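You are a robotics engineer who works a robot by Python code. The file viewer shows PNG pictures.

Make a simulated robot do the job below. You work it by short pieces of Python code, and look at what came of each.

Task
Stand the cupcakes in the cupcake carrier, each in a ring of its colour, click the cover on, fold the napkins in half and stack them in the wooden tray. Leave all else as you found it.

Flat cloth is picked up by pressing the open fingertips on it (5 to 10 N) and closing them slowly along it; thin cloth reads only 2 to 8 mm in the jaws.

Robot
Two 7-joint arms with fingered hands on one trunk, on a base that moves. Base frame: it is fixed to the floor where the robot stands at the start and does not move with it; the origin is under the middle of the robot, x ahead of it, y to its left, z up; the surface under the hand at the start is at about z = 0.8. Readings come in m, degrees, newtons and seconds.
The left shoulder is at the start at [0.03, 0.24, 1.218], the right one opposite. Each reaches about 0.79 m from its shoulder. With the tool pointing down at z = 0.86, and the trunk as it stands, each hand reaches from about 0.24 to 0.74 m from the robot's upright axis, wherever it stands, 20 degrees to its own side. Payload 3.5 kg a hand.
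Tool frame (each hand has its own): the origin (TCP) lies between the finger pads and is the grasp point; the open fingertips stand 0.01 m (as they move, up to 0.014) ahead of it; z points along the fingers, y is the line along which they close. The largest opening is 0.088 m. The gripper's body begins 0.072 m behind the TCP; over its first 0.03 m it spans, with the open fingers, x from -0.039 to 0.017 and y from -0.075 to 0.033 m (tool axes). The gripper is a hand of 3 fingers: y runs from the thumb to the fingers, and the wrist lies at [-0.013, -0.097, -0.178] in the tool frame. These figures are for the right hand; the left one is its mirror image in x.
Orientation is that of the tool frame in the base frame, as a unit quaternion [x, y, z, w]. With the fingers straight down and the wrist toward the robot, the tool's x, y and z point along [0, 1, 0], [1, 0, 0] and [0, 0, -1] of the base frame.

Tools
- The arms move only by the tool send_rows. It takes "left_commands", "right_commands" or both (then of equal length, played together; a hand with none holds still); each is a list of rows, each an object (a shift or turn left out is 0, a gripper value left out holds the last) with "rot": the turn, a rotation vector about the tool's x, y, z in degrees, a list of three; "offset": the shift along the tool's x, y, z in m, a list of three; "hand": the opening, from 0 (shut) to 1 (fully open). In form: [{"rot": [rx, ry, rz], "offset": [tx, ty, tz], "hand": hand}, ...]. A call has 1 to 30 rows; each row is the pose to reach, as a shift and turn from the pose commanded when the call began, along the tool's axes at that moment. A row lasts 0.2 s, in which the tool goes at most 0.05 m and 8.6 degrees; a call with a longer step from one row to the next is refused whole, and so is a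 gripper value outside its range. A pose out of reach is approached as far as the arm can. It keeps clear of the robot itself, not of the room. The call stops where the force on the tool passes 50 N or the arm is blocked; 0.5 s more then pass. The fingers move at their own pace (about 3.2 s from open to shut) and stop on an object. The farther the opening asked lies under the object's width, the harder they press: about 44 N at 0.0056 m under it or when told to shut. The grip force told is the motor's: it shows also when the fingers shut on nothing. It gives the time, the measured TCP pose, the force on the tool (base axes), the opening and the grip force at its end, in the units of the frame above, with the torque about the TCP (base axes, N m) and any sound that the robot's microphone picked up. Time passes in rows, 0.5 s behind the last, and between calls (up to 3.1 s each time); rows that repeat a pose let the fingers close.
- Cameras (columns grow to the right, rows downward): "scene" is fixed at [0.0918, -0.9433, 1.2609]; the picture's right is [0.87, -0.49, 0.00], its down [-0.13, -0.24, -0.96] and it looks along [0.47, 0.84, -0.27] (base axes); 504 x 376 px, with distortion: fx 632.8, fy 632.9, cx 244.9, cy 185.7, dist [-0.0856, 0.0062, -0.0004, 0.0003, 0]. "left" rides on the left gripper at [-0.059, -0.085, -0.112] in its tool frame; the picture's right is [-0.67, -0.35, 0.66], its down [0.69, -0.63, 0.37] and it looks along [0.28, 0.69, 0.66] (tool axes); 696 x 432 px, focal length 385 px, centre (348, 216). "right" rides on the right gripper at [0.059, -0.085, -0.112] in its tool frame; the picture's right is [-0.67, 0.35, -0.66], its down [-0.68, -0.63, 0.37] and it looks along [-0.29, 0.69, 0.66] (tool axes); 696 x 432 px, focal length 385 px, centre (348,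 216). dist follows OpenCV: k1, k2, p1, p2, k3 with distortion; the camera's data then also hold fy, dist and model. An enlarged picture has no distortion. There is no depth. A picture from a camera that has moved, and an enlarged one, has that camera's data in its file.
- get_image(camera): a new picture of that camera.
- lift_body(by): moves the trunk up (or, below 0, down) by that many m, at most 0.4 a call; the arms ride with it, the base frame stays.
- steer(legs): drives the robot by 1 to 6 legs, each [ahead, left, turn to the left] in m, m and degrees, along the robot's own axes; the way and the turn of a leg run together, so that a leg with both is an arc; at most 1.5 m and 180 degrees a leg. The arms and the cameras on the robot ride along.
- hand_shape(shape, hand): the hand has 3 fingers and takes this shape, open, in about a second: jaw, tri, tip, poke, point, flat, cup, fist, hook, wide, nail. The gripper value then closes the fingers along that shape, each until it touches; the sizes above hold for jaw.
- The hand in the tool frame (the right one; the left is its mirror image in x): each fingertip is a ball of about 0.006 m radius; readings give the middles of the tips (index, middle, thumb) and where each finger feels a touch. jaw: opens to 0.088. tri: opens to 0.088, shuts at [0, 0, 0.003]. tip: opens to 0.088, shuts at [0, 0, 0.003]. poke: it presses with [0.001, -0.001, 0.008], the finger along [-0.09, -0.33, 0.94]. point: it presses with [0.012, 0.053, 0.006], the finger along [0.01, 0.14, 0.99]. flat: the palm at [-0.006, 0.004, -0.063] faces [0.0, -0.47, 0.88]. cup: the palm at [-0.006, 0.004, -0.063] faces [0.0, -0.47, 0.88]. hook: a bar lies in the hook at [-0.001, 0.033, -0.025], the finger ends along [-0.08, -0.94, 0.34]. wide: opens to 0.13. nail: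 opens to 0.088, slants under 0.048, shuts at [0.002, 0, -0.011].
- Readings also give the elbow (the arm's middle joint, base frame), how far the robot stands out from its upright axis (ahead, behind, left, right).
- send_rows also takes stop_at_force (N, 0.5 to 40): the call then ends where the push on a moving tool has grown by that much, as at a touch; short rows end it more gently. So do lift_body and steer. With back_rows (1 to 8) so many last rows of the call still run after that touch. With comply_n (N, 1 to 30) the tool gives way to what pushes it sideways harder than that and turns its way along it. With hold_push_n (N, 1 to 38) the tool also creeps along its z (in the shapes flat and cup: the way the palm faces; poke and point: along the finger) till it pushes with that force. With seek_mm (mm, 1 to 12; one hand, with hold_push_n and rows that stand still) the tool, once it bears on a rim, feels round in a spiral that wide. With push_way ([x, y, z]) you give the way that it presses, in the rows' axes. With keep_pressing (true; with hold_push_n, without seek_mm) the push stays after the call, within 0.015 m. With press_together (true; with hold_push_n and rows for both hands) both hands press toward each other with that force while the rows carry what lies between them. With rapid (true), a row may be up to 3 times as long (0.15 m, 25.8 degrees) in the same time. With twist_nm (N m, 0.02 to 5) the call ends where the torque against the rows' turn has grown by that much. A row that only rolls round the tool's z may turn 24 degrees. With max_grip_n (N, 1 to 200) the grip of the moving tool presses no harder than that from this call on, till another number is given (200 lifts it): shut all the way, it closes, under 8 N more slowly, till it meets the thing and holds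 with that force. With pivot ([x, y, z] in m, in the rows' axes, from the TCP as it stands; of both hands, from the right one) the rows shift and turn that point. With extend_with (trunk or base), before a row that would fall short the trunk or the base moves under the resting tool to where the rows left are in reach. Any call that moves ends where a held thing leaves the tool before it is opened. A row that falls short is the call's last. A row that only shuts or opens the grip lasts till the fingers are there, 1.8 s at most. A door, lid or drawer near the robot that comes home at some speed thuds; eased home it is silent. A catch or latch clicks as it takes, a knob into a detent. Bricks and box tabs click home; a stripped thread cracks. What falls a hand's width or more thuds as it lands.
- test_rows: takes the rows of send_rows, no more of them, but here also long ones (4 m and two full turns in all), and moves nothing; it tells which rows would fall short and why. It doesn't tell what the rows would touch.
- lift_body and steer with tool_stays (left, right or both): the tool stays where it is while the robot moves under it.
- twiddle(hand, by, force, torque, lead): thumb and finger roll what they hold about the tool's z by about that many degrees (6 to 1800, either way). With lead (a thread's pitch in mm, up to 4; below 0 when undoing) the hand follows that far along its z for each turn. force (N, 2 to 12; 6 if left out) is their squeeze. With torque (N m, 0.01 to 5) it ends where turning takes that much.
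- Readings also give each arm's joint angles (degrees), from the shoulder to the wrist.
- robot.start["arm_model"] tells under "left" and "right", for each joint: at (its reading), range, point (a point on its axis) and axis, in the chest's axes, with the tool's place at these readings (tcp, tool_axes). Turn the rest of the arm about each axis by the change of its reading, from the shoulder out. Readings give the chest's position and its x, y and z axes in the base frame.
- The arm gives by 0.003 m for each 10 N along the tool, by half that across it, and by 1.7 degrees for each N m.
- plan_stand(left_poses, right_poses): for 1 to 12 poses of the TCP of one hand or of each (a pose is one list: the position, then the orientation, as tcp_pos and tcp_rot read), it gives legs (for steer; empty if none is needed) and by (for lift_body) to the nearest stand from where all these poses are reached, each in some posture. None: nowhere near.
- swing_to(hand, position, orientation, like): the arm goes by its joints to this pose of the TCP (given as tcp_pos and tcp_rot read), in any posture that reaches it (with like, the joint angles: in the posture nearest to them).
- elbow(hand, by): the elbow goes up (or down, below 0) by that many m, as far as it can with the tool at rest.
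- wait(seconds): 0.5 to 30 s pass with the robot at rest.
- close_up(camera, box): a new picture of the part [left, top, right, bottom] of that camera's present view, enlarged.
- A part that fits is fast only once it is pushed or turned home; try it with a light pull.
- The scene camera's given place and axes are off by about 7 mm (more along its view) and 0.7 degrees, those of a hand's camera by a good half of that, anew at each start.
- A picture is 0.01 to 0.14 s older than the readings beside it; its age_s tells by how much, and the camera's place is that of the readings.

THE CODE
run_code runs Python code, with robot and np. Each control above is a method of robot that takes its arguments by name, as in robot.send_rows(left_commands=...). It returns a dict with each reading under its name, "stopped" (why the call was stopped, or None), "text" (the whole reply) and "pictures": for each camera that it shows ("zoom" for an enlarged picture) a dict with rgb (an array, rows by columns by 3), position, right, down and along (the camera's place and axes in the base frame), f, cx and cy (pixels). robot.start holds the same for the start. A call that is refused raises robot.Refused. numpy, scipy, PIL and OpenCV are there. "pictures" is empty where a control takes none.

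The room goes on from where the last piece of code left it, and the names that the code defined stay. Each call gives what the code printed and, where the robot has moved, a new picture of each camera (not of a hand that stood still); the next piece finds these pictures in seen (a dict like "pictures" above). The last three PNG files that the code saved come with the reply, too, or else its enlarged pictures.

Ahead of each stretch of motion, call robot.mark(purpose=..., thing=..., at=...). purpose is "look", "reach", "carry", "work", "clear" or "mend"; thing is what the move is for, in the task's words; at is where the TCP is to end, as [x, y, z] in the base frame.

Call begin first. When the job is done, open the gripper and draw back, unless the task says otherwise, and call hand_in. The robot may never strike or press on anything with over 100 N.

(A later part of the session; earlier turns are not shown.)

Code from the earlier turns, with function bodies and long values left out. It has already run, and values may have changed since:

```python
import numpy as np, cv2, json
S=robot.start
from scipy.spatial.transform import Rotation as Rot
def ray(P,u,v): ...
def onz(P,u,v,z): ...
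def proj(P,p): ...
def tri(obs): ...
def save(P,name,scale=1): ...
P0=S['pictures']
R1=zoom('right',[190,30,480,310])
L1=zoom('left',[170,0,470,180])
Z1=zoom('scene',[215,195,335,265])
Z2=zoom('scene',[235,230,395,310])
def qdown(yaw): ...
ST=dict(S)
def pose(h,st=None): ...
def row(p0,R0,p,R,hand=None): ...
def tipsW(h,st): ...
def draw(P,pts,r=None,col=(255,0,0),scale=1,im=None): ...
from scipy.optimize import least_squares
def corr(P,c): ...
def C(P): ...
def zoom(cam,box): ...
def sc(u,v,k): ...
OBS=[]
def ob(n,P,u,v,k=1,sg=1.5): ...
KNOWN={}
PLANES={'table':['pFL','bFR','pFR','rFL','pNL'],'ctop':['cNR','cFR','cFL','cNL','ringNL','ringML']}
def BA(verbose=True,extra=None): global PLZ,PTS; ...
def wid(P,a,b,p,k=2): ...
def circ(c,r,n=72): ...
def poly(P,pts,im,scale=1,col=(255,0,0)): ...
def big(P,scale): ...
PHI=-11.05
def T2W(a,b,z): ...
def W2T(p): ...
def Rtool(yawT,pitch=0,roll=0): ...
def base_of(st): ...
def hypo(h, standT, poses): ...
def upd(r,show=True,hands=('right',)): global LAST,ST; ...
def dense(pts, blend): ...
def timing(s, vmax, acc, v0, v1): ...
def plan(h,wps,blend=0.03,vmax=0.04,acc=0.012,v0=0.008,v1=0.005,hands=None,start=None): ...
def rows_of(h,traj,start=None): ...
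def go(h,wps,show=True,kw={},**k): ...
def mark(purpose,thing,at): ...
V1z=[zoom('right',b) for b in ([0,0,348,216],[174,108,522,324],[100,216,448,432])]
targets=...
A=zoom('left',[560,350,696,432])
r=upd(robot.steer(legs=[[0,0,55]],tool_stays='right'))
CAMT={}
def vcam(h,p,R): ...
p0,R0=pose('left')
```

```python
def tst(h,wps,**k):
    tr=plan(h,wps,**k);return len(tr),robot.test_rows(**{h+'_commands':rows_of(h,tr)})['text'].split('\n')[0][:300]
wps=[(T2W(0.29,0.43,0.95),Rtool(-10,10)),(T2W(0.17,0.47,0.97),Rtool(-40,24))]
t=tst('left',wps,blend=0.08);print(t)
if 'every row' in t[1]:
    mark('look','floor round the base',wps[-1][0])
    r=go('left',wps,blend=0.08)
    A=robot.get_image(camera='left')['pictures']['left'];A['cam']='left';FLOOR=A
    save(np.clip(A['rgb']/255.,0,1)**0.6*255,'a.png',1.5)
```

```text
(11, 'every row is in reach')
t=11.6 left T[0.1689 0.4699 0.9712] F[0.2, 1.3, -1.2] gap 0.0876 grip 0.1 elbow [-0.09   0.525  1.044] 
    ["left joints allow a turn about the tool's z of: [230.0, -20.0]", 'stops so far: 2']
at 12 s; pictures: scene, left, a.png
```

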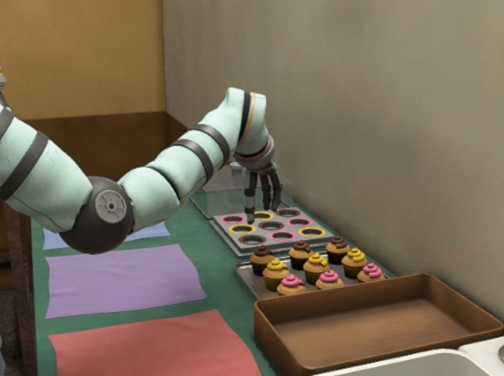

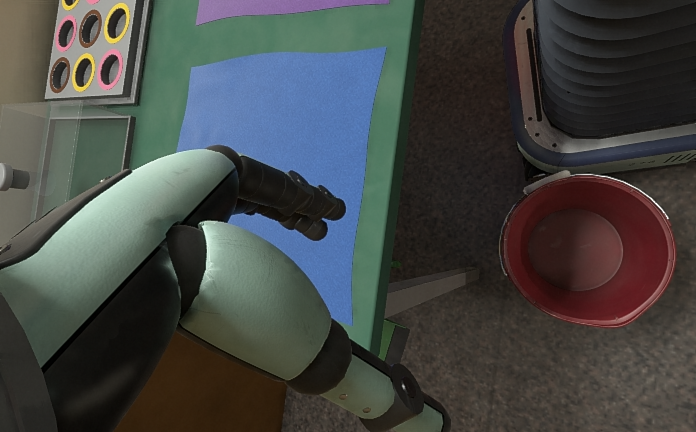

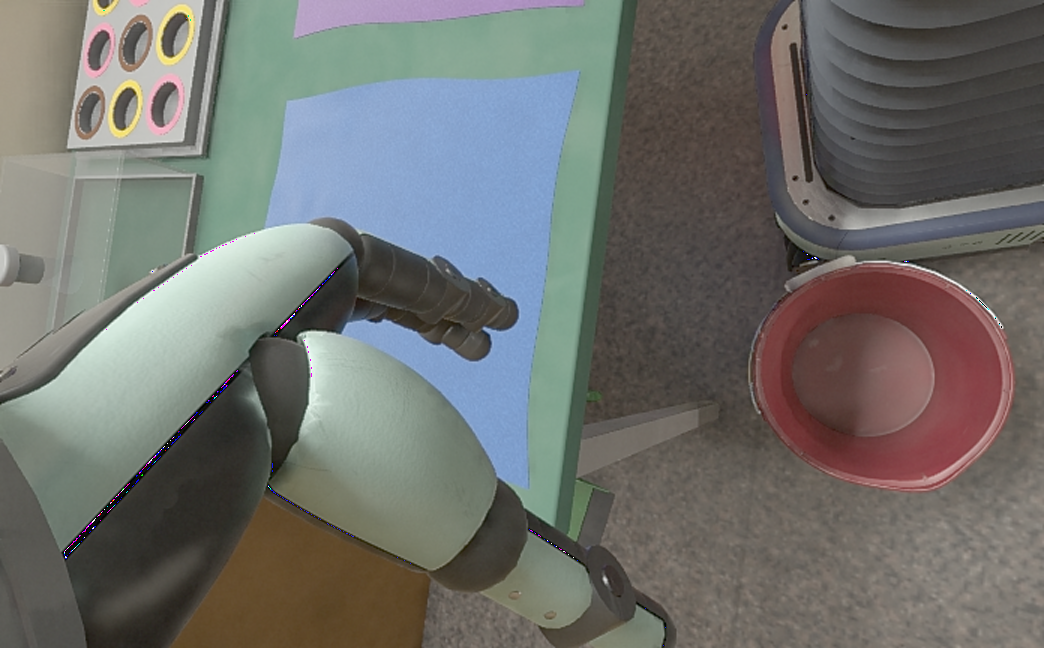

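```python
F=C(FLOOR);print(W2T(F['position']))
FZ=zoom('left',[480,0,696,200]);save(np.clip(FZ['rgb']/255.,0,1)**0.55*255,'a.png',1.5)
FZ2=zoom('left',[440,130,696,340]);save(np.clip(FZ2['rgb']/255.,0,1)**0.55*255,'b.png',1.5)
FZ3=zoom('left',[0,0,240,200]);FZ4=zoom('left',[160,0,440,340]);save(FZ3,'c.png',1.5)
bp,bR=base_of(ST)
print('bucket bottom',[W2T(onz(F,*sc(u,v,1.5),0.01)).round(3) for u,v in ((792,372),(935,377),(865,313),(862,437))])
for zz in (0.2,0.25,0.3):
    print('rim',zz,[W2T(onz(F,*sc(u,v,1.5),zz)).round(3)[:2] for u,v in ((752,375),(1013,378),(880,261),(890,488))])
    print('base',zz,[bR.inv().apply(onz(F,*sc(u,v,1.5),zz)-bp).round(3)[:2] for u,v in ((755,50),(765,170),(775,215),(800,242),(850,251),(1040,222))])
print('leg foot',W2T(onz(F,*sc(715,410,1.5),0)))
print('table corner',W2T(onz(F,*sc(555,530,1.5),0.8)))
```

```text
[0.1073 0.4447 1.1087]
bucket bottom [array([0.152, 0.442, 0.01 ]), array([-0.049,  0.42 ,  0.01 ]), array([0.055, 0.33 , 0.01 ]), array([0.038, 0.531, 0.01 ])]
rim 0.2 [array([0.196, 0.455]), array([-0.1  ,  0.413]), array([0.054, 0.277]), array([0.012, 0.576])]
base 0.2 [array([ 0.229, -0.136]), array([0.233, 0.054]), array([0.226, 0.125]), array([0.197, 0.171]), array([0.137, 0.194]), array([-0.068,  0.191])]
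rim 0.25 [array([0.192, 0.454]), array([-0.089,  0.415]), array([0.057, 0.286]), array([0.017, 0.569])]
base 0.25 [array([ 0.226, -0.108]), array([0.231, 0.072]), array([0.224, 0.138]), array([0.197, 0.181]), array([0.14 , 0.203]), array([-0.053,  0.201])]
rim 0.3 [array([0.187, 0.454]), array([-0.077,  0.417]), array([0.06 , 0.296]), array([0.022, 0.561])]
base 0.3 [array([ 0.224, -0.08 ]), array([0.228, 0.089]), array([0.222, 0.152]), array([0.197, 0.192]), array([0.143, 0.213]), array([-0.039,  0.21 ])]
leg foot [0.271  0.5299 0.    ]
table corner [0.2306 0.5513 0.8   ]
at 12 s; pictures: a.png, b.png, c.png
```

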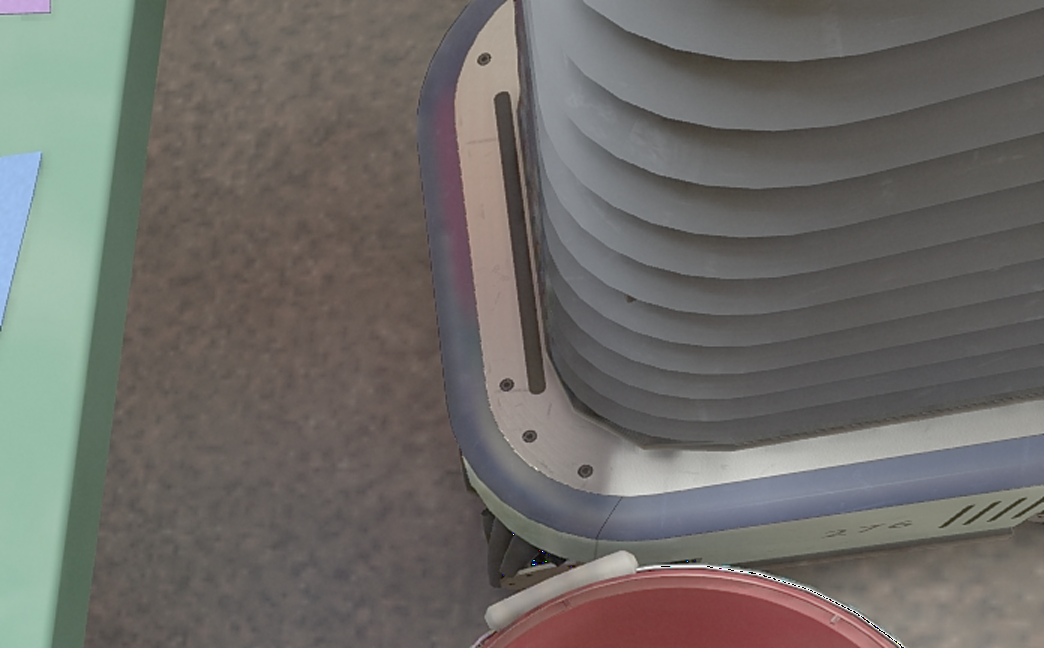

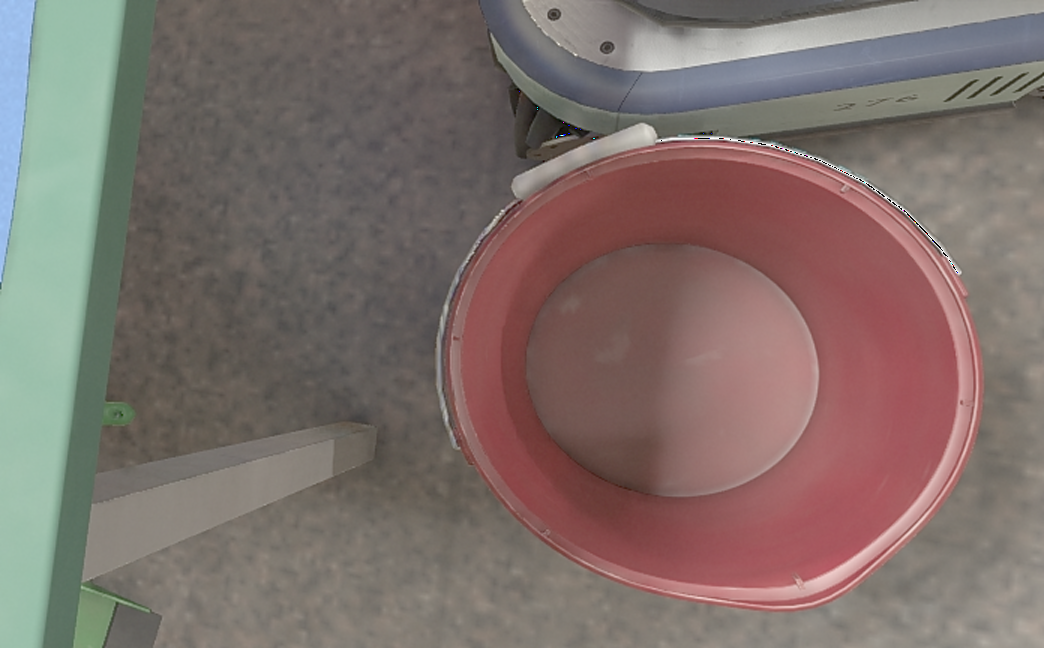

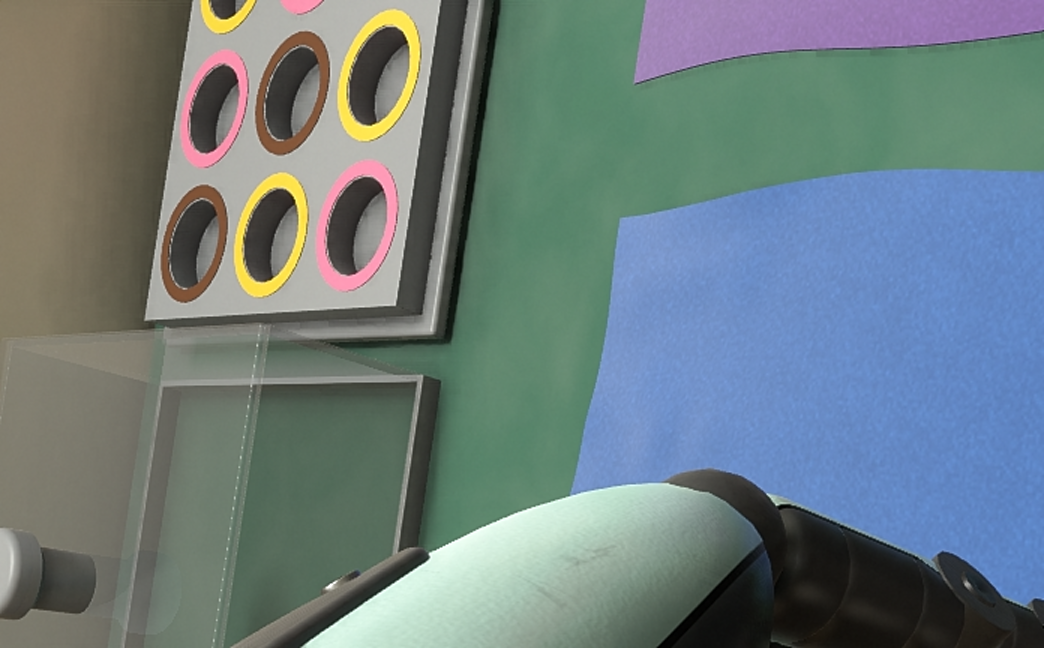

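```python
G=C(FZ)
for zz in (0.03,0.07,0.11): print('wheel',zz,[bR.inv().apply(onz(G,*sc(u,v,1.5),zz)-bp).round(3)[:2] for u,v in ((490,582),(483,515),(505,588),(560,575))])
for zz in (0.2,0.25): 
    q=[bR.inv().apply(onz(G,*sc(u,v,1.5),zz)-bp)[:2] for u,v in ((418,110),(430,300),(450,430),(490,498),(540,530),(600,541),(1040,462))]
    print(zz,np.round(q,3).tolist(),np.linalg.norm(q,axis=1))
    print('bellows foot',[bR.inv().apply(onz(G,*sc(u,v,1.5),zz+0.03)-bp).round(3)[:2] for u,v in ((520,60),(548,350),(575,408),(650,448),(740,448),(1040,398))])
# ring edge points, found by colour
def ringmask(P,col):
    hsv=cv2.cvtColor(P['rgb'],cv2.COLOR_RGB2HSV).astype(float);return hsv
RING={}
cols={(0,0):'b',(1,0):'p',(2,0):'y',(0,1):'y',(1,1):'b',(2,1):'p',(0,2):'p',(1,2):'y',(2,2):'b'}
RW=zoom('right',[150,0,410,220]);RC=zoom('right',[150,240,470,432]);SW=zoom('scene',[215,195,335,265])
def over(P,k=1.5):
    Q=C(P);im=big(P,k)
    for (i,j) in cols:
        c=T2W(0.637+0.062*i,0.1605+0.062*j,0.8205);poly(Q,circ(c,0.0268),im,k,(0,255,255))
    return im
save(over(RW),'a.png');save(over(FZ3),'b.png');save(over(SW,2),'c.png')
```

```text
wheel 0.03 [array([0.222, 0.179]), array([0.222, 0.124]), array([0.212, 0.185]), array([0.173, 0.181])]
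wheel 0.07 [array([0.221, 0.186]), array([0.221, 0.133]), array([0.211, 0.192]), array([0.174, 0.187])]
wheel 0.11 [array([0.22 , 0.193]), array([0.22 , 0.142]), array([0.211, 0.198]), array([0.174, 0.194])]
0.2 [[0.23, -0.134], [0.235, 0.005], [0.232, 0.1], [0.212, 0.151], [0.184, 0.178], [0.151, 0.191], [-0.071, 0.182]] [0.266  0.2353 0.2522 0.2603 0.2562 0.2433 0.195 ]
bellows foot [array([ 0.164, -0.131]), array([0.168, 0.068]), array([0.157, 0.109]), array([0.119, 0.143]), array([0.073, 0.152]), array([-0.067,  0.152])]
0.25 [[0.227, -0.107], [0.233, 0.025], [0.229, 0.114], [0.211, 0.163], [0.185, 0.188], [0.153, 0.201], [-0.057, 0.192]] [0.2513 0.2342 0.2563 0.2664 0.2638 0.2523 0.1999]
bellows foot [array([ 0.165, -0.103]), array([0.169, 0.085]), array([0.159, 0.124]), array([0.123, 0.156]), array([0.08 , 0.165]), array([-0.052,  0.164])]
at 12 s; pictures: a.png, b.png, c.png
```

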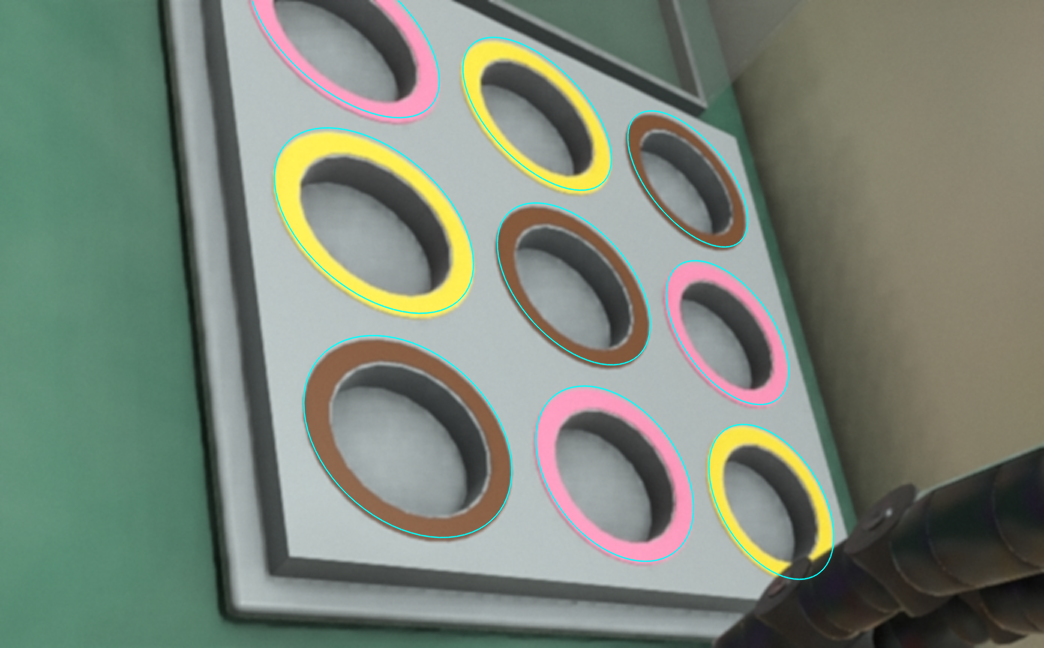

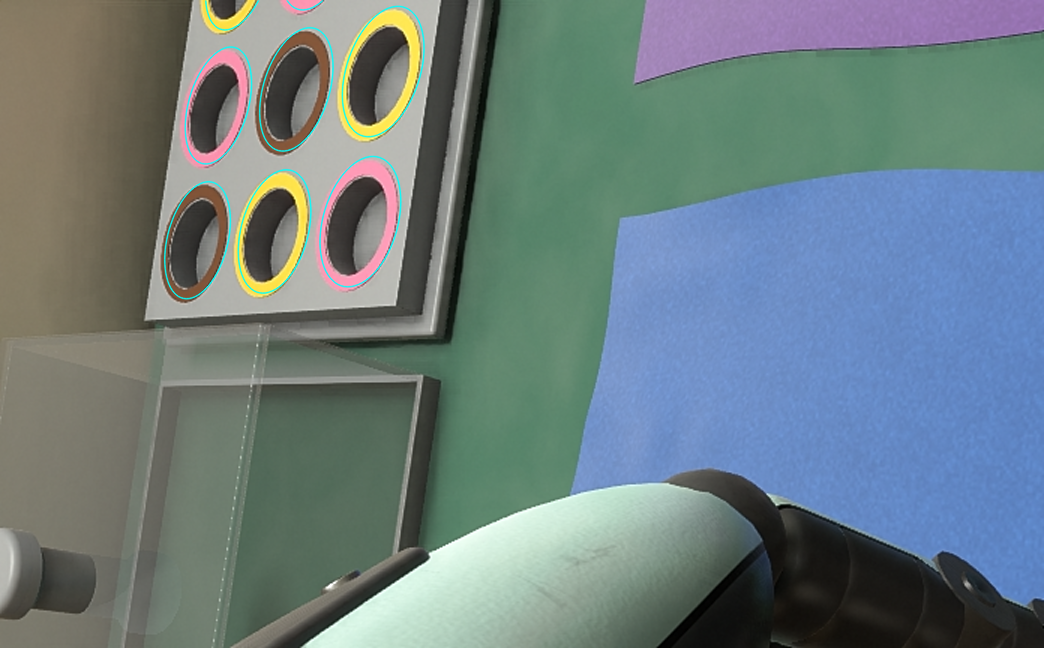

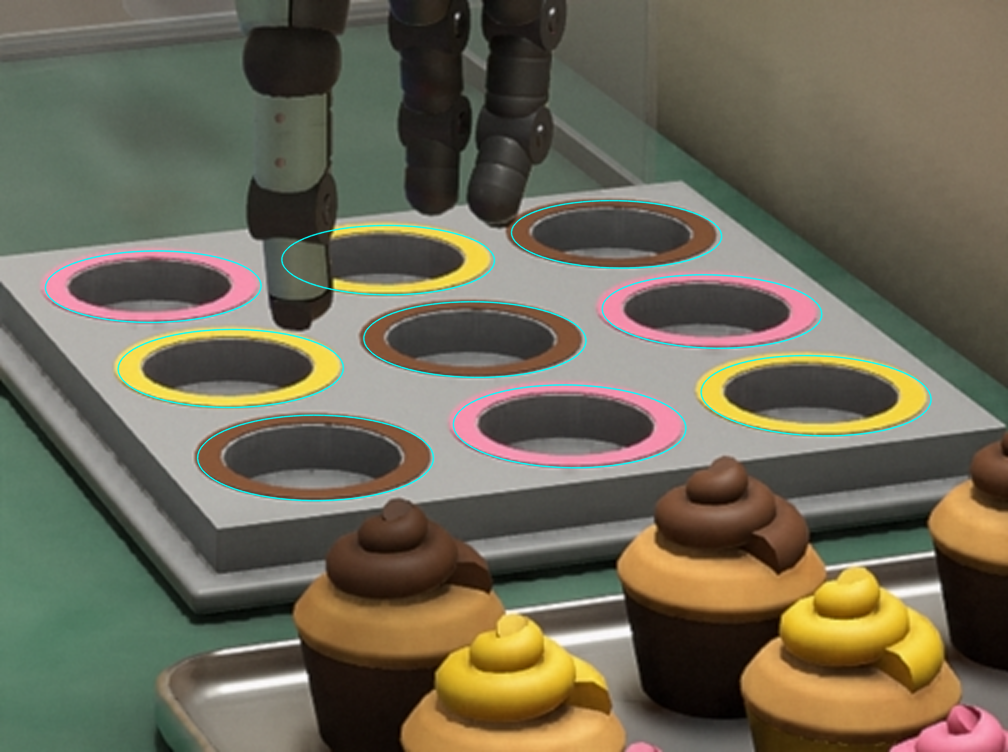

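```python
for stand in [(0.015,0.005,78)]:
    for k,v in targets.items(): print('  ',k,hypo('right',stand,[v])[:120])
def ringfit(P,i,j,k=None):
    # centre of ring (i,j) from its outer edge, as a pixel of P
    Q=C(P);c=T2W(0.637+0.062*i,0.1605+0.062*j,0.8205);img=cv2.cvtColor(P['rgb'],cv2.COLOR_RGB2LAB).astype(np.float32);img[...,0]*=0.4
    pts=[]
    for t in np.linspace(0,2*np.pi,60,endpoint=False):
        rs=np.linspace(0.0235,0.0305,57);uv=np.array([proj(Q,c+r*np.array([np.cos(t),np.sin(t),0])) for r in rs],np.float32)
        if uv.min()<1 or uv[:,0].max()>img.shape[1]-2 or uv[:,1].max()>img.shape[0]-2:continue
        v=cv2.remap(img,uv[:,0][None],uv[:,1][None],cv2.INTER_LINEAR)[0];v=cv2.GaussianBlur(v,(1,7),1.5)
        g=np.linalg.norm(v[2:]-v[:-2],axis=1);m=g.argmax()+1
        if 3<m<53:pts.append(c[:2]+rs[m]*np.array([np.cos(t),np.sin(t)]))
    pts=np.array(pts)
    if len(pts)<45:return None
    s=least_squares(lambda x:(np.linalg.norm(pts-x[:2],axis=1)-x[2])*1000,np.r_[c[:2],0.027],loss='cauchy',f_scale=0.3)
    if np.median(abs(s.fun))>0.35:return None
    return proj(Q,np.r_[s.x[:2],c[2]]),s.x[2]
OBS=[o for o in OBS if not o[0].startswith('ring')]
PLANES['ctop']=['cNR','cFR','cFL','cNL']+[f'R{i}{j}' for i,j in cols]
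for P,nm,sg in((RW,'RW',0.8),(FZ3,'FZ3',1.5),(Z1,'Z1',0.7),(L1,'L1',1.2)):
    for i,j in cols:
        f=ringfit(P,i,j)
        if f is not None: OBS.append((f'R{i}{j}',P,f[0][0],f[0][1],sg));print(nm,i,j,round(f[1],4),end='; ')
ob('cNR',RW,289,557,1.5);ob('cFL',RW,735,137,1.5);ob('cNL',FZ3,397,305,1.5);ob('cFL',FZ3,145,320,1.5)
ob('pFL',FZ3,635,84,1.5);ob('bFR',FZ3,621,218,1.5);ob('covNRb',FZ3,441,380,1.5,2.5)
rt=tipsW('right',ST)
for n,p in zip(('ri2','rm2','rt2'),rt):KNOWN[n]=(p,0.0008)
ob('ri2',SW,431,186,2,3);ob('rm2',SW,496,196,2,3)
print();BA()
save(RC,'a.png',1.5)
```

```text
p3 every row is in reach
   b1 every row is in reach
   b1low every row is in reach
   ringFL every row is in reach
   knob every row is in reach
   knob55 every row is in reach
RW 0 0 0.0267; RW 1 0 0.0269; RW 2 0 0.0267; RW 0 1 0.0268; RW 1 1 0.0267; RW 2 1 0.0269; RW 1 2 0.0267; RW 2 2 0.0266; FZ3 0 1 0.0271; FZ3 1 1 0.0272; FZ3 2 1 0.0273; FZ3 0 2 0.0272; FZ3 1 2 0.0271; FZ3 2 2 0.0273; Z1 0 0 0.0271; Z1 1 0 0.0274; Z1 2 0 0.0269; Z1 0 1 0.0269; Z1 1 1 0.0272; Z1 2 1 0.0275; Z1 1 2 0.0269; Z1 2 2 0.0272; L1 0 2 0.0272; L1 1 2 0.027; 
scene [-2.6155  0.3877  0.0585] [-0.5645  0.3141  0.2814]
right [-0.9926  0.3903 -4.2827] [-0.0151  0.1407 -0.1835]
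left [-0.3742 -1.2798 -0.2104] [0.1728 0.0247 0.3005]
{'table': np.float64(0.8006455512760126), 'ctop': np.float64(0.8195529892802552)} [0.0009 0.0008]
R00 [0.6565 0.0348 0.8196] [0.8 0.7 0.8] [0.1, 0.1]
R01 [0.6684 0.0955 0.8196] [0.8 0.8 0.9] [0.3, 0.3, 0.5]
R02 [0.6808 0.1564 0.8196] [1.4 0.9 0.9] [0.1, 0.1]
R10 [0.7174 0.0231 0.8196] [0.9 0.7 0.9] [0.0, 0.0]
R11 [0.729  0.0836 0.8195] [1.  0.8 0.9] [0.1, 0.2, 0.0]
R12 [0.741  0.1443 0.8196] [1.  0.9 0.9] [0.4, 0.4, 0.4, 0.7]
R20 [0.7783 0.0113 0.8196] [1.1 0.8 0.9] [0.3, 0.4]
R21 [0.7898 0.0717 0.8196] [1.1 0.9 0.9] [0.1, 0.3, 0.0]
R22 [0.8015 0.1323 0.8195] [1.2 1.  0.9] [0.2, 0.3, 0.1]
bFR [0.5497 0.1808 0.8005] [0.9 0.8 0.9] [0.2, 0.1, 0.1]
cFL [0.8412 0.159  0.8194] [1.4 1.1 0.9] [0.6, 0.9, 0.2, 0.4]
cFR [ 0.8067 -0.0294  0.8195] [1.6 1.1 0.9] [0.1, 0.7]
cNL [0.6528 0.1964 0.8195] [1.4 0.9 0.9] [0.5, 0.7]
cNR [0.6168 0.008  0.8196] [0.8 0.7 0.8] [0.8, 0.3, 0.7]
cNRb [0.6174 0.0081 0.8096] [1.1 0.9 1.1] [0.8, 1.4]
covFR [0.8471 0.1833 0.8667] [2.2 1.5 1.3] [0.1, 0.2]
covNRb [0.6531 0.2213 0.8004] [1.5 1.1 1.3] [0.3, 0.2, 0.3]
knob [0.7699 0.3015 0.8944] [2.  1.7 1.2] [0.3, 0.3]
li [0.3934 0.2068 0.9204] [0.6 0.5 0.6] [0.2]
lm [0.3949 0.2216 0.9185] [0.6 0.5 0.6] [0.1]
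pFL [0.5432 0.1301 0.8004] [0.8 0.9 0.9] [0.2, 0.2, 0.3]
pFR [ 0.4886 -0.1133  0.8011] [1.  0.8 1.1] [0.4, 0.9]
pNL [0.2978 0.1891 0.8007] [1.1 0.7 1.4] [0.0, 3.0]
rFL [ 0.4833 -0.1528  0.8005] [1.  0.9 1.1] [0.3, 0.6]
ri [ 0.4931 -0.1388  0.9324] [0.6 0.5 0.6] [0.8, 0.5]
ri2 [ 0.6345 -0.0525  0.912 ] [0.7 0.8 0.7] [0.8]
rm [ 0.4941 -0.1535  0.9309] [0.6 0.5 0.5] [0.6, 0.1]
rm2 [ 0.6423 -0.0645  0.9129] [0.7 0.8 0.7] [0.3]
rt [ 0.3945 -0.1444  0.9329] [0.6 0.7 0.6] [0.5]
tb1 [ 0.6113 -0.0774  0.8546] [2.1 1.6 1.8] [0.2, 0.2]
tb2 [ 0.6829 -0.0907  0.8545] [2.4 1.8 1.9] [0.0, 0.0]
tb3 [ 0.7548 -0.1036  0.8525] [2.7 2.1 2. ] [0.5, 0.4]
ty1 [ 0.6    -0.1396  0.8543] [1.9 1.5 1.7] [0.0, 0.0]
ty2 [ 0.6711 -0.1539  0.8543] [2.2 1.8 1.8] [0.3, 0.3]
ty3 [ 0.7433 -0.1665  0.8532] [2.5 2.1 1.9] [0.6, 0.5]
at 12 s; pictures: scene, a.png
```

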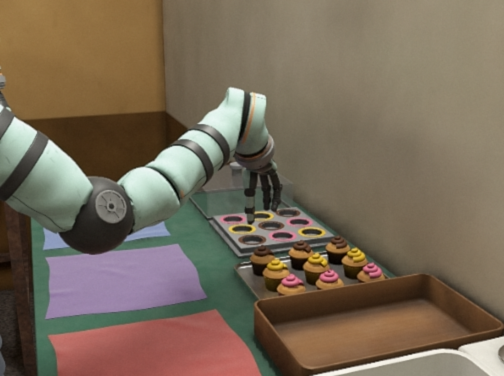

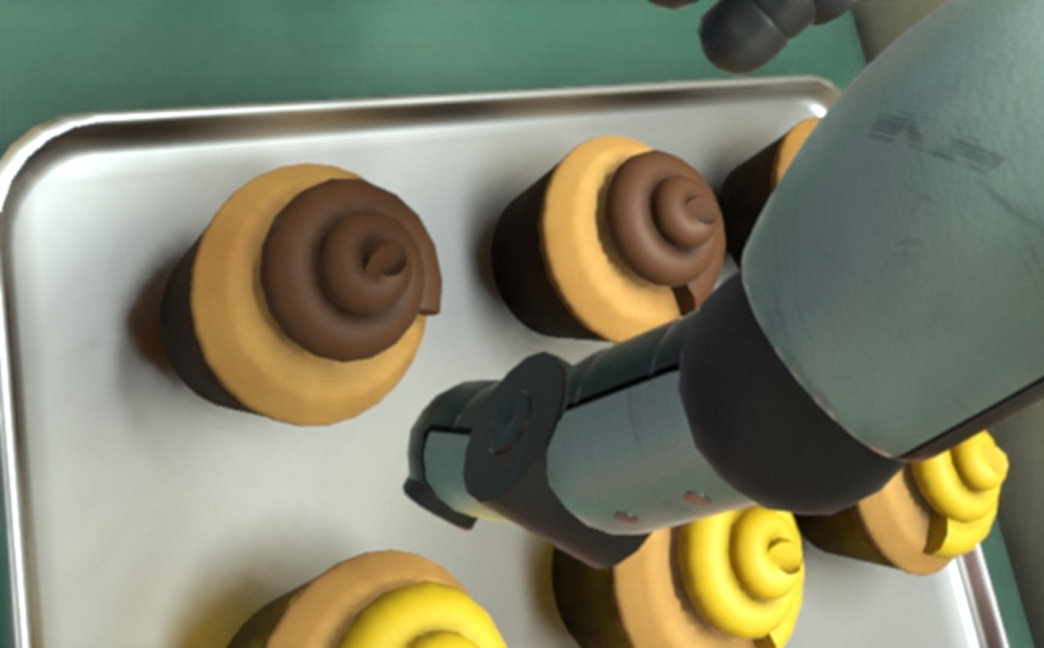

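```python
bp,bR=base_of(ST)
rest=bp+bR.apply([0.35,0.215,0.925]);restR=bR*qdown(0)
wps=[(T2W(0.29,0.43,0.95),Rtool(-5,10)),(rest,restR)]
t=tst('left',wps,blend=0.08);print(t)
assert 'every row' in t[1]
mark('clear','left hand back to rest',rest)
go('left',wps,blend=0.08)
bT=W2T(bp);th=ST['robot x, y, heading'][2]-PHI
def leg(fromT,th,toT):
    d=Rot.from_euler('z',-th,degrees=True).apply([toT[0]-fromT[0],toT[1]-fromT[1],0]);return [float(d[0]),float(d[1]),0.]
legs=[leg(bT,th,(0.0,-0.04)),[0,0,78-th],leg((0,-0.04),78,(0.015,0.005))];print(legs)
mark('mend','stand clear of the bucket, in reach of the cupcakes',pose('right')[0])
r=upd(robot.steer(legs=legs,tool_stays='right'))
print(r['text'])
```

```text
(11, 'every row is in reach')
t=14.8 left T[0.2951 0.3317 0.9247] F[0.2, 0.6, 1.1] gap 0.0876 grip 0.0 elbow [-0.026  0.375  0.928] 
    ["left joints allow a turn about the tool's z of: [310.0, -50.0]", 'stops so far: 2']
[[-0.017594607012036273, -0.08478105903313522, 0.0], [0, 0, 65.65], [0.04713531739528764, -0.005316187924207908, 0.0]]
t=28.2 right T[0.6102 0.0393 0.9157] F[-1.1, -0.1, 1.3] gap 0.0608 grip 0.1 elbow [ 0.351 -0.234  1.026] 
    ['stops so far: 2']
time: 28.2
left_tcp_pos: [-0.044, 0.4072, 0.9249]
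left_tcp_rot: [0.201, 0.98, 0.003, 0.0]
left_force: [-0.1, -0.5, 0.6]
left_torque: [0.06, 0.12, -0.04]
left_finger_gap: 0.0876
left_grip_force: 0.1
left_shape: jaw
left_fingertips: [[-0.0056, 0.0488, 0.0016], [0.0092, 0.0501, 0.0038], [-0.0004, -0.0506, 0.0006]]
left_joint angles: [1.1, 17.8, -10.6, 141.6, 48.4, -122.2, 62.9]
left_elbow: [-0.267, 0.172, 0.928]
right_tcp_pos: [0.6064, -0.0784, 0.9157]
right_tcp_rot: [0.469, 0.883, 0.0, -0.003]
right_force: [-1.1, -0.1, 1.3]
right_torque: [0.13, -0.12, -0.01]
right_finger_gap: 0.0608
right_grip_force: 0.1
right_shape: jaw
right_fingertips: [[0.0049, 0.0365, 0.0043], [-0.0092, 0.0363, 0.0031], [0.0007, -0.0369, 0.003]]
right_joint angles: [-38.4, 26.5, 51.9, 124.7, 74.6, -83.9, 28.3]
right_elbow: [0.3, -0.297, 1.026]
trunk travel left (down, up): [-0.295, 0.16]
robot x, y, heading: [0.0122, 0.0064, 66.7]
stands out: [0.41, 0.26, 0.39, 0.62]
chest position: [0.0139, -0.0064, 1.2195]
chest axes: [[0.3908, 0.9178, -0.0693], [-0.92, 0.3918, 0.0008], [0.0279, 0.0635, 0.9976]]
stops so far: 2
at 28 s; pictures: scene, left
```

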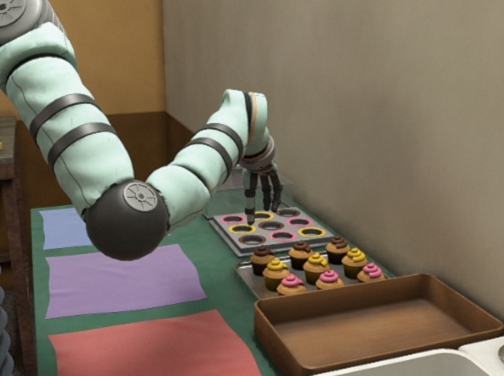

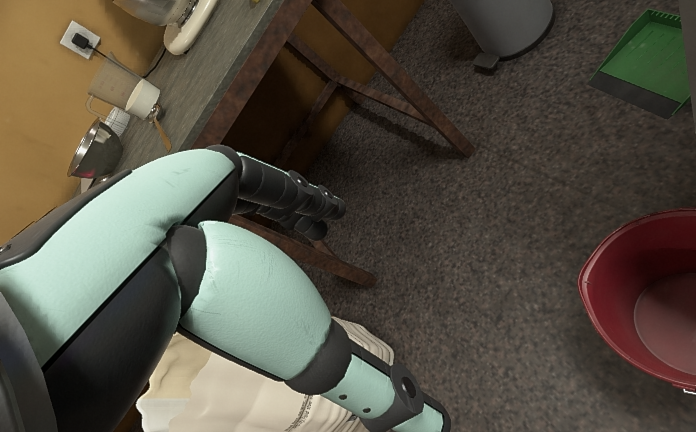

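```python
RC2=zoom('right',[150,240,470,432]);RW2=zoom('right',[150,0,410,220]);SC2=zoom('scene',[235,230,395,310])
ob('tb1',RC,386,258,1.5,3);ob('tb2',RC,701,208,1.5,3);ob('ty2',RC,783,553,1.5,3);ob('ty3',RC,995,463,1.5,4)
for i,j in cols:
    f=ringfit(RW2,i,j)
    if f is not None:
        print((i,j),((onz(C(RW2),*f[0],PLZ['ctop'])-PTS[f'R{i}{j}'])*1000).round(1)[:2],end=' ')
        OBS.append((f'R{i}{j}',RW2,f[0][0],f[0][1],2.0))
BA(False);print(PLZ)
PROF=[(0.0208,-0.003),(0.0221,0.0),(0.0185,0.005)]
def orange(P):
    hsv=cv2.cvtColor(cv2.GaussianBlur(P['rgb'],(0,0),1),cv2.COLOR_RGB2HSV).astype(float)
    return ((hsv[...,0]>=12)&(hsv[...,0]<=21)&(hsv[...,1]>90)&(hsv[...,1]<190)&(hsv[...,2]>115)).astype(np.float32)
def cake_edges(P,c):
    Q=C(P);m=orange(P);out=[]
    for t in np.linspace(0,2*np.pi,90,endpoint=False):
        rs=np.linspace(0.014,0.034,101);d=np.array([np.cos(t),np.sin(t),0])
        uv=np.array([proj(Q,c+r*d) for r in rs],np.float32)
        if uv.min()<1 or uv[:,0].max()>m.shape[1]-2 or uv[:,1].max()>m.shape[0]-2:continue
        v=cv2.remap(m,uv[:,0][None],uv[:,1][None],cv2.INTER_LINEAR)[0]>0.5
        e=[k for k in range(8,95) if v[k-7:k+1].all() and not v[k+1:k+6].any()]
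        if e: out.append((uv[e[0]]+uv[e[0]+1])/2)
    return out
def cake_res(Q,uvs,c):
    o=Q['position'];D=np.array([ray(Q,*uv)[1] for uv in uvs]);rr=[]
    for r,dz in PROF:
        p=o+D*((c[2]+dz-o[2])/D[:,2])[:,None];rr.append(np.linalg.norm(p[:,:2]-c[:2],axis=1)-r)
    return np.min(rr,axis=0)*1000
def cakefit(Ps,c,freez=False):
    c=np.array(c,float)
    for it in range(2):
        E=[(C(P),cake_edges(P,c)) for P in Ps];E=[e for e in E if len(e[1])>8]
        if not E:return None,0,0
        f=lambda x:np.concatenate([cake_res(Q,uv,np.r_[x[:2],x[2] if freez else c[2]]) for Q,uv in E])
        s=least_squares(f,c.copy() if freez else c[:2],loss='cauchy',f_scale=0.4,x_scale=0.001);c[:len(s.x)]=s.x
    return c,int((abs(s.fun)<0.7).sum()),len(s.fun)
def drawcake(P,cs,k=1.5):
    im=big(P,k)
    for c in cs:
        poly(C(P),circ(c,0.0221),im,k,(0,255,255));poly(C(P),circ(c-[0,0,0.0275],0.016),im,k,(0,255,0))
    return im
CUP={}
for n in ('b1','b2','b3','y1','y2','y3'):
    c=PTS['t'+n].copy();c[2]=0.832
    f=cakefit([R1,RC,SC2],c,True);CUP[n]=f[0]
    print(n,W2T(PTS['t'+n]),W2T(f[0]),f[1:],W2T(cakefit([R1,RC],c)[0]))
for n,(u,v) in {'p1':(350,405),'p2':(592,377),'p3':(861,335)}.items():
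    c=onz(C(Z2),*sc(u,v,2),0.854);c[2]=0.832;f=cakefit([R1,SC2],c);CUP[n]=f[0];print(n,W2T(c),W2T(f[0]),f[1:])
save(drawcake(RC2,CUP.values()),'a.png');save(drawcake(SC2,CUP.values(),2),'b.png');save(drawcake(R1,CUP.values()),'c.png')
```

```text
(0, 0) [0.1 0.6] (1, 0) [0.1 0.7] (2, 0) [0.3 0.7] (0, 1) [0.1 0.8] (1, 1) [0.1 0.8] (2, 1) [0.2 0.9] (1, 2) [0.  0.9] (2, 2) [0.1 1. ] {'table': np.float64(0.80067514539726), 'ctop': np.float64(0.8195757341874461)}
b1 [0.615  0.0416 0.8545] [0.6145 0.0409 0.8344] (118, 221) [0.6157 0.0408 0.832 ]
b2 [0.6875 0.0421 0.8542] [0.6866 0.0405 0.8342] (118, 230) [0.688 0.041 0.832]
b3 [0.7606 0.043  0.8526] [0.7593 0.0412 0.8341] (86, 162) [0.7628 0.0417 0.832 ]
y1 [ 0.6156 -0.022   0.8543] [ 0.6148 -0.0231  0.8341] (97, 152) [ 0.6161 -0.0232  0.832 ]
y2 [ 0.6882 -0.0217  0.8538] [ 0.6871 -0.0231  0.8343] (88, 138) [ 0.6901 -0.0233  0.832 ]
y3 [ 0.7604 -0.0224  0.8539] [ 0.7591 -0.023   0.8344] (90, 151) [ 0.7633 -0.023   0.832 ]
p1 [ 0.6162 -0.0836  0.832 ] [ 0.6163 -0.0872  0.832 ] (72, 128)
p2 [ 0.6796 -0.0876  0.832 ] [ 0.6812 -0.0877  0.832 ] (32, 67)
p3 [ 0.7559 -0.0862  0.832 ] [ 0.7542 -0.0883  0.832 ] (39, 98)
at 28 s; pictures: a.png, b.png, c.png
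```

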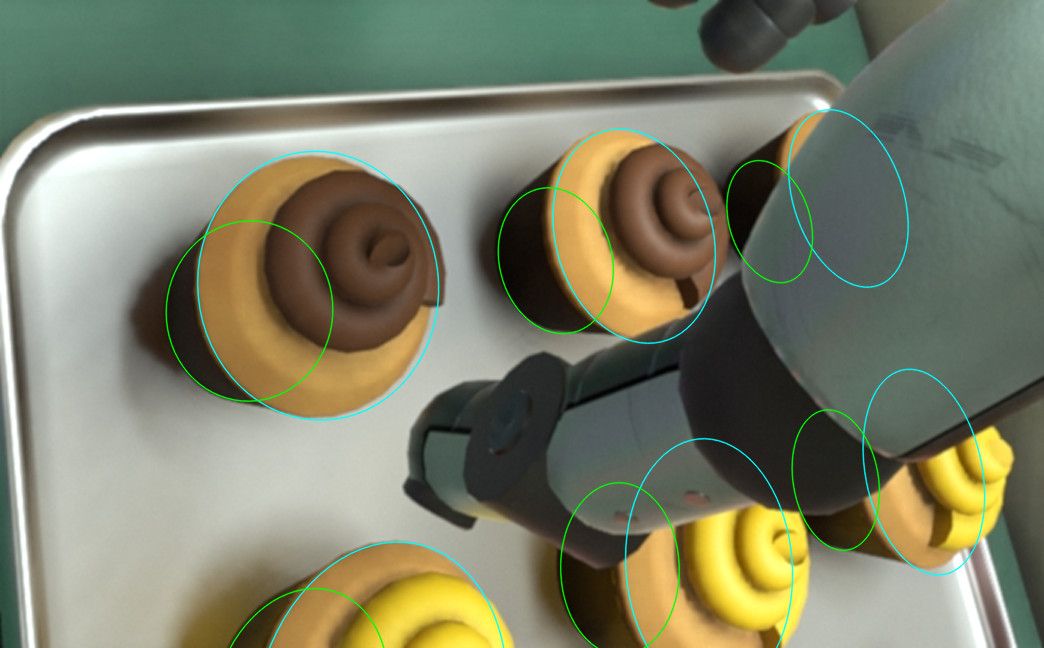

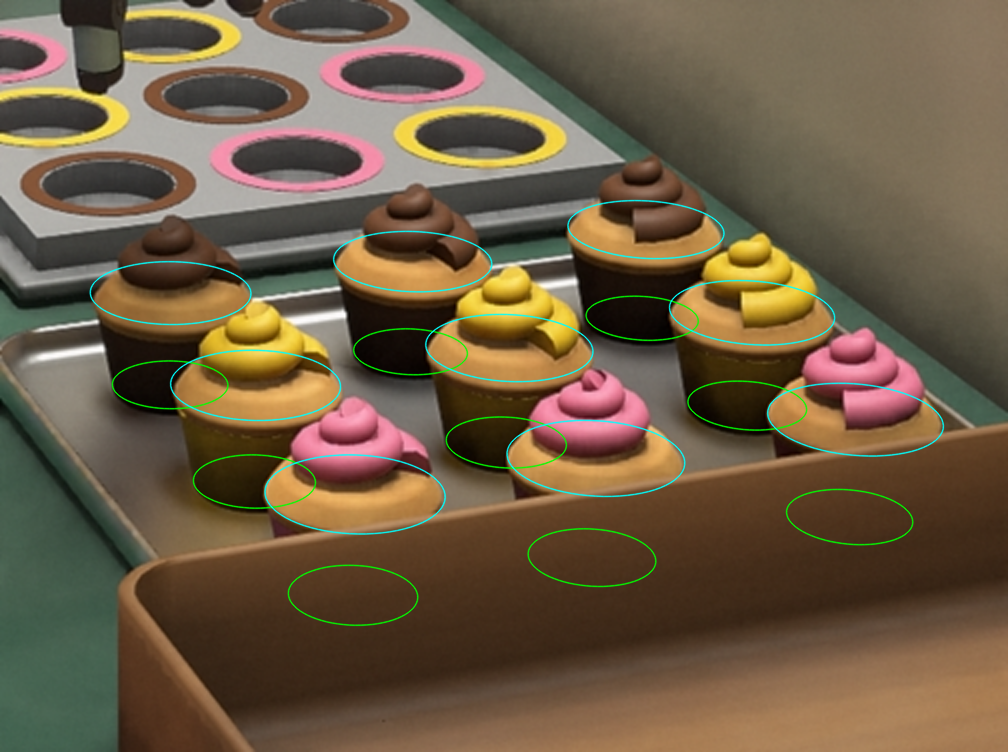

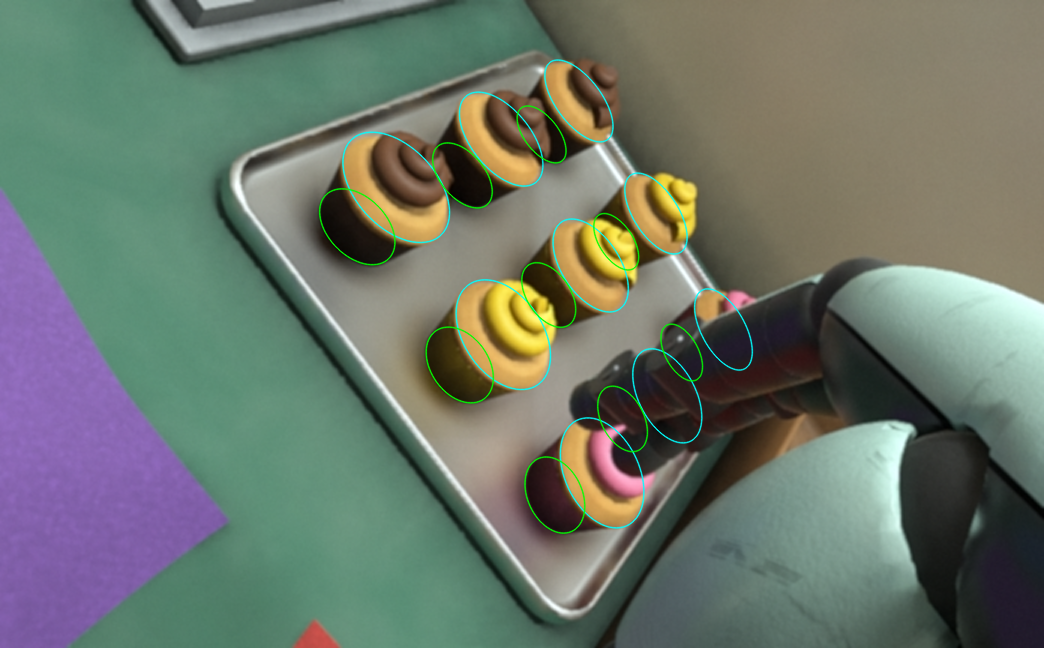

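```python
for n in ('p1','p2','p3'):
    c=CUP[n].copy();c[2]=0.8342;CUP[n]=cakefit([R1,SC2],c)[0];print(n,W2T(CUP[n]))
H=zoom('right',[195,105,345,200]);im=big(H,1.5)
for ij in ('00','10'):
    c=PTS['R'+ij]
    for zz,col in((0.8196,(0,255,255)),(0.8096,(255,0,0)),(0.805,(0,255,0))):poly(C(H),circ([c[0],c[1],zz],0.0205),im,1.5,col)
save(im,'a.png')
GZ=0.8325;GOFF=np.array([-0.0015,0,0]) # where the cupcake's axis lies in the tool frame
def tcp_for(c,R,z,off=None):
    p=np.array(c)-R.apply(GOFF if off is None else off);p[2]=z;return p
def hold(h,hand,n=1,**kw):
    return upd(robot.send_rows(**{h+'_commands':[{'hand':hand}]*n},**kw),True,(h,))
R=Rtool(45);g=tcp_for(CUP['b1'],R,GZ)
mark('reach','brown cupcake',g)
go('right',[(g+[0,0,0.045],R),(g,R)],vmax=0.025,v1=0.004)
G1=zoom('right',[220,170,480,400]);G1s=zoom('scene',[225,215,315,300])
save(drawcake(G1,[CUP['b1']]),'b.png');save(G1s,'c.png',2)
```

```text
p1 [ 0.6151 -0.0868  0.8342]
p2 [ 0.6785 -0.0935  0.8342]
p3 [ 0.7535 -0.0895  0.8342]
t=30.4 right T[0.6131 0.0432 0.833 ] F[-1.6, -0.6, 1.2] gap 0.0608 grip 0.0 elbow [ 0.323 -0.205  0.989] 
    ["right joints allow a turn about the tool's z of: [200.0, -250.0]", 'stops so far: 2']
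at 30 s; pictures: scene, right, a.png, b.png, c.png
```

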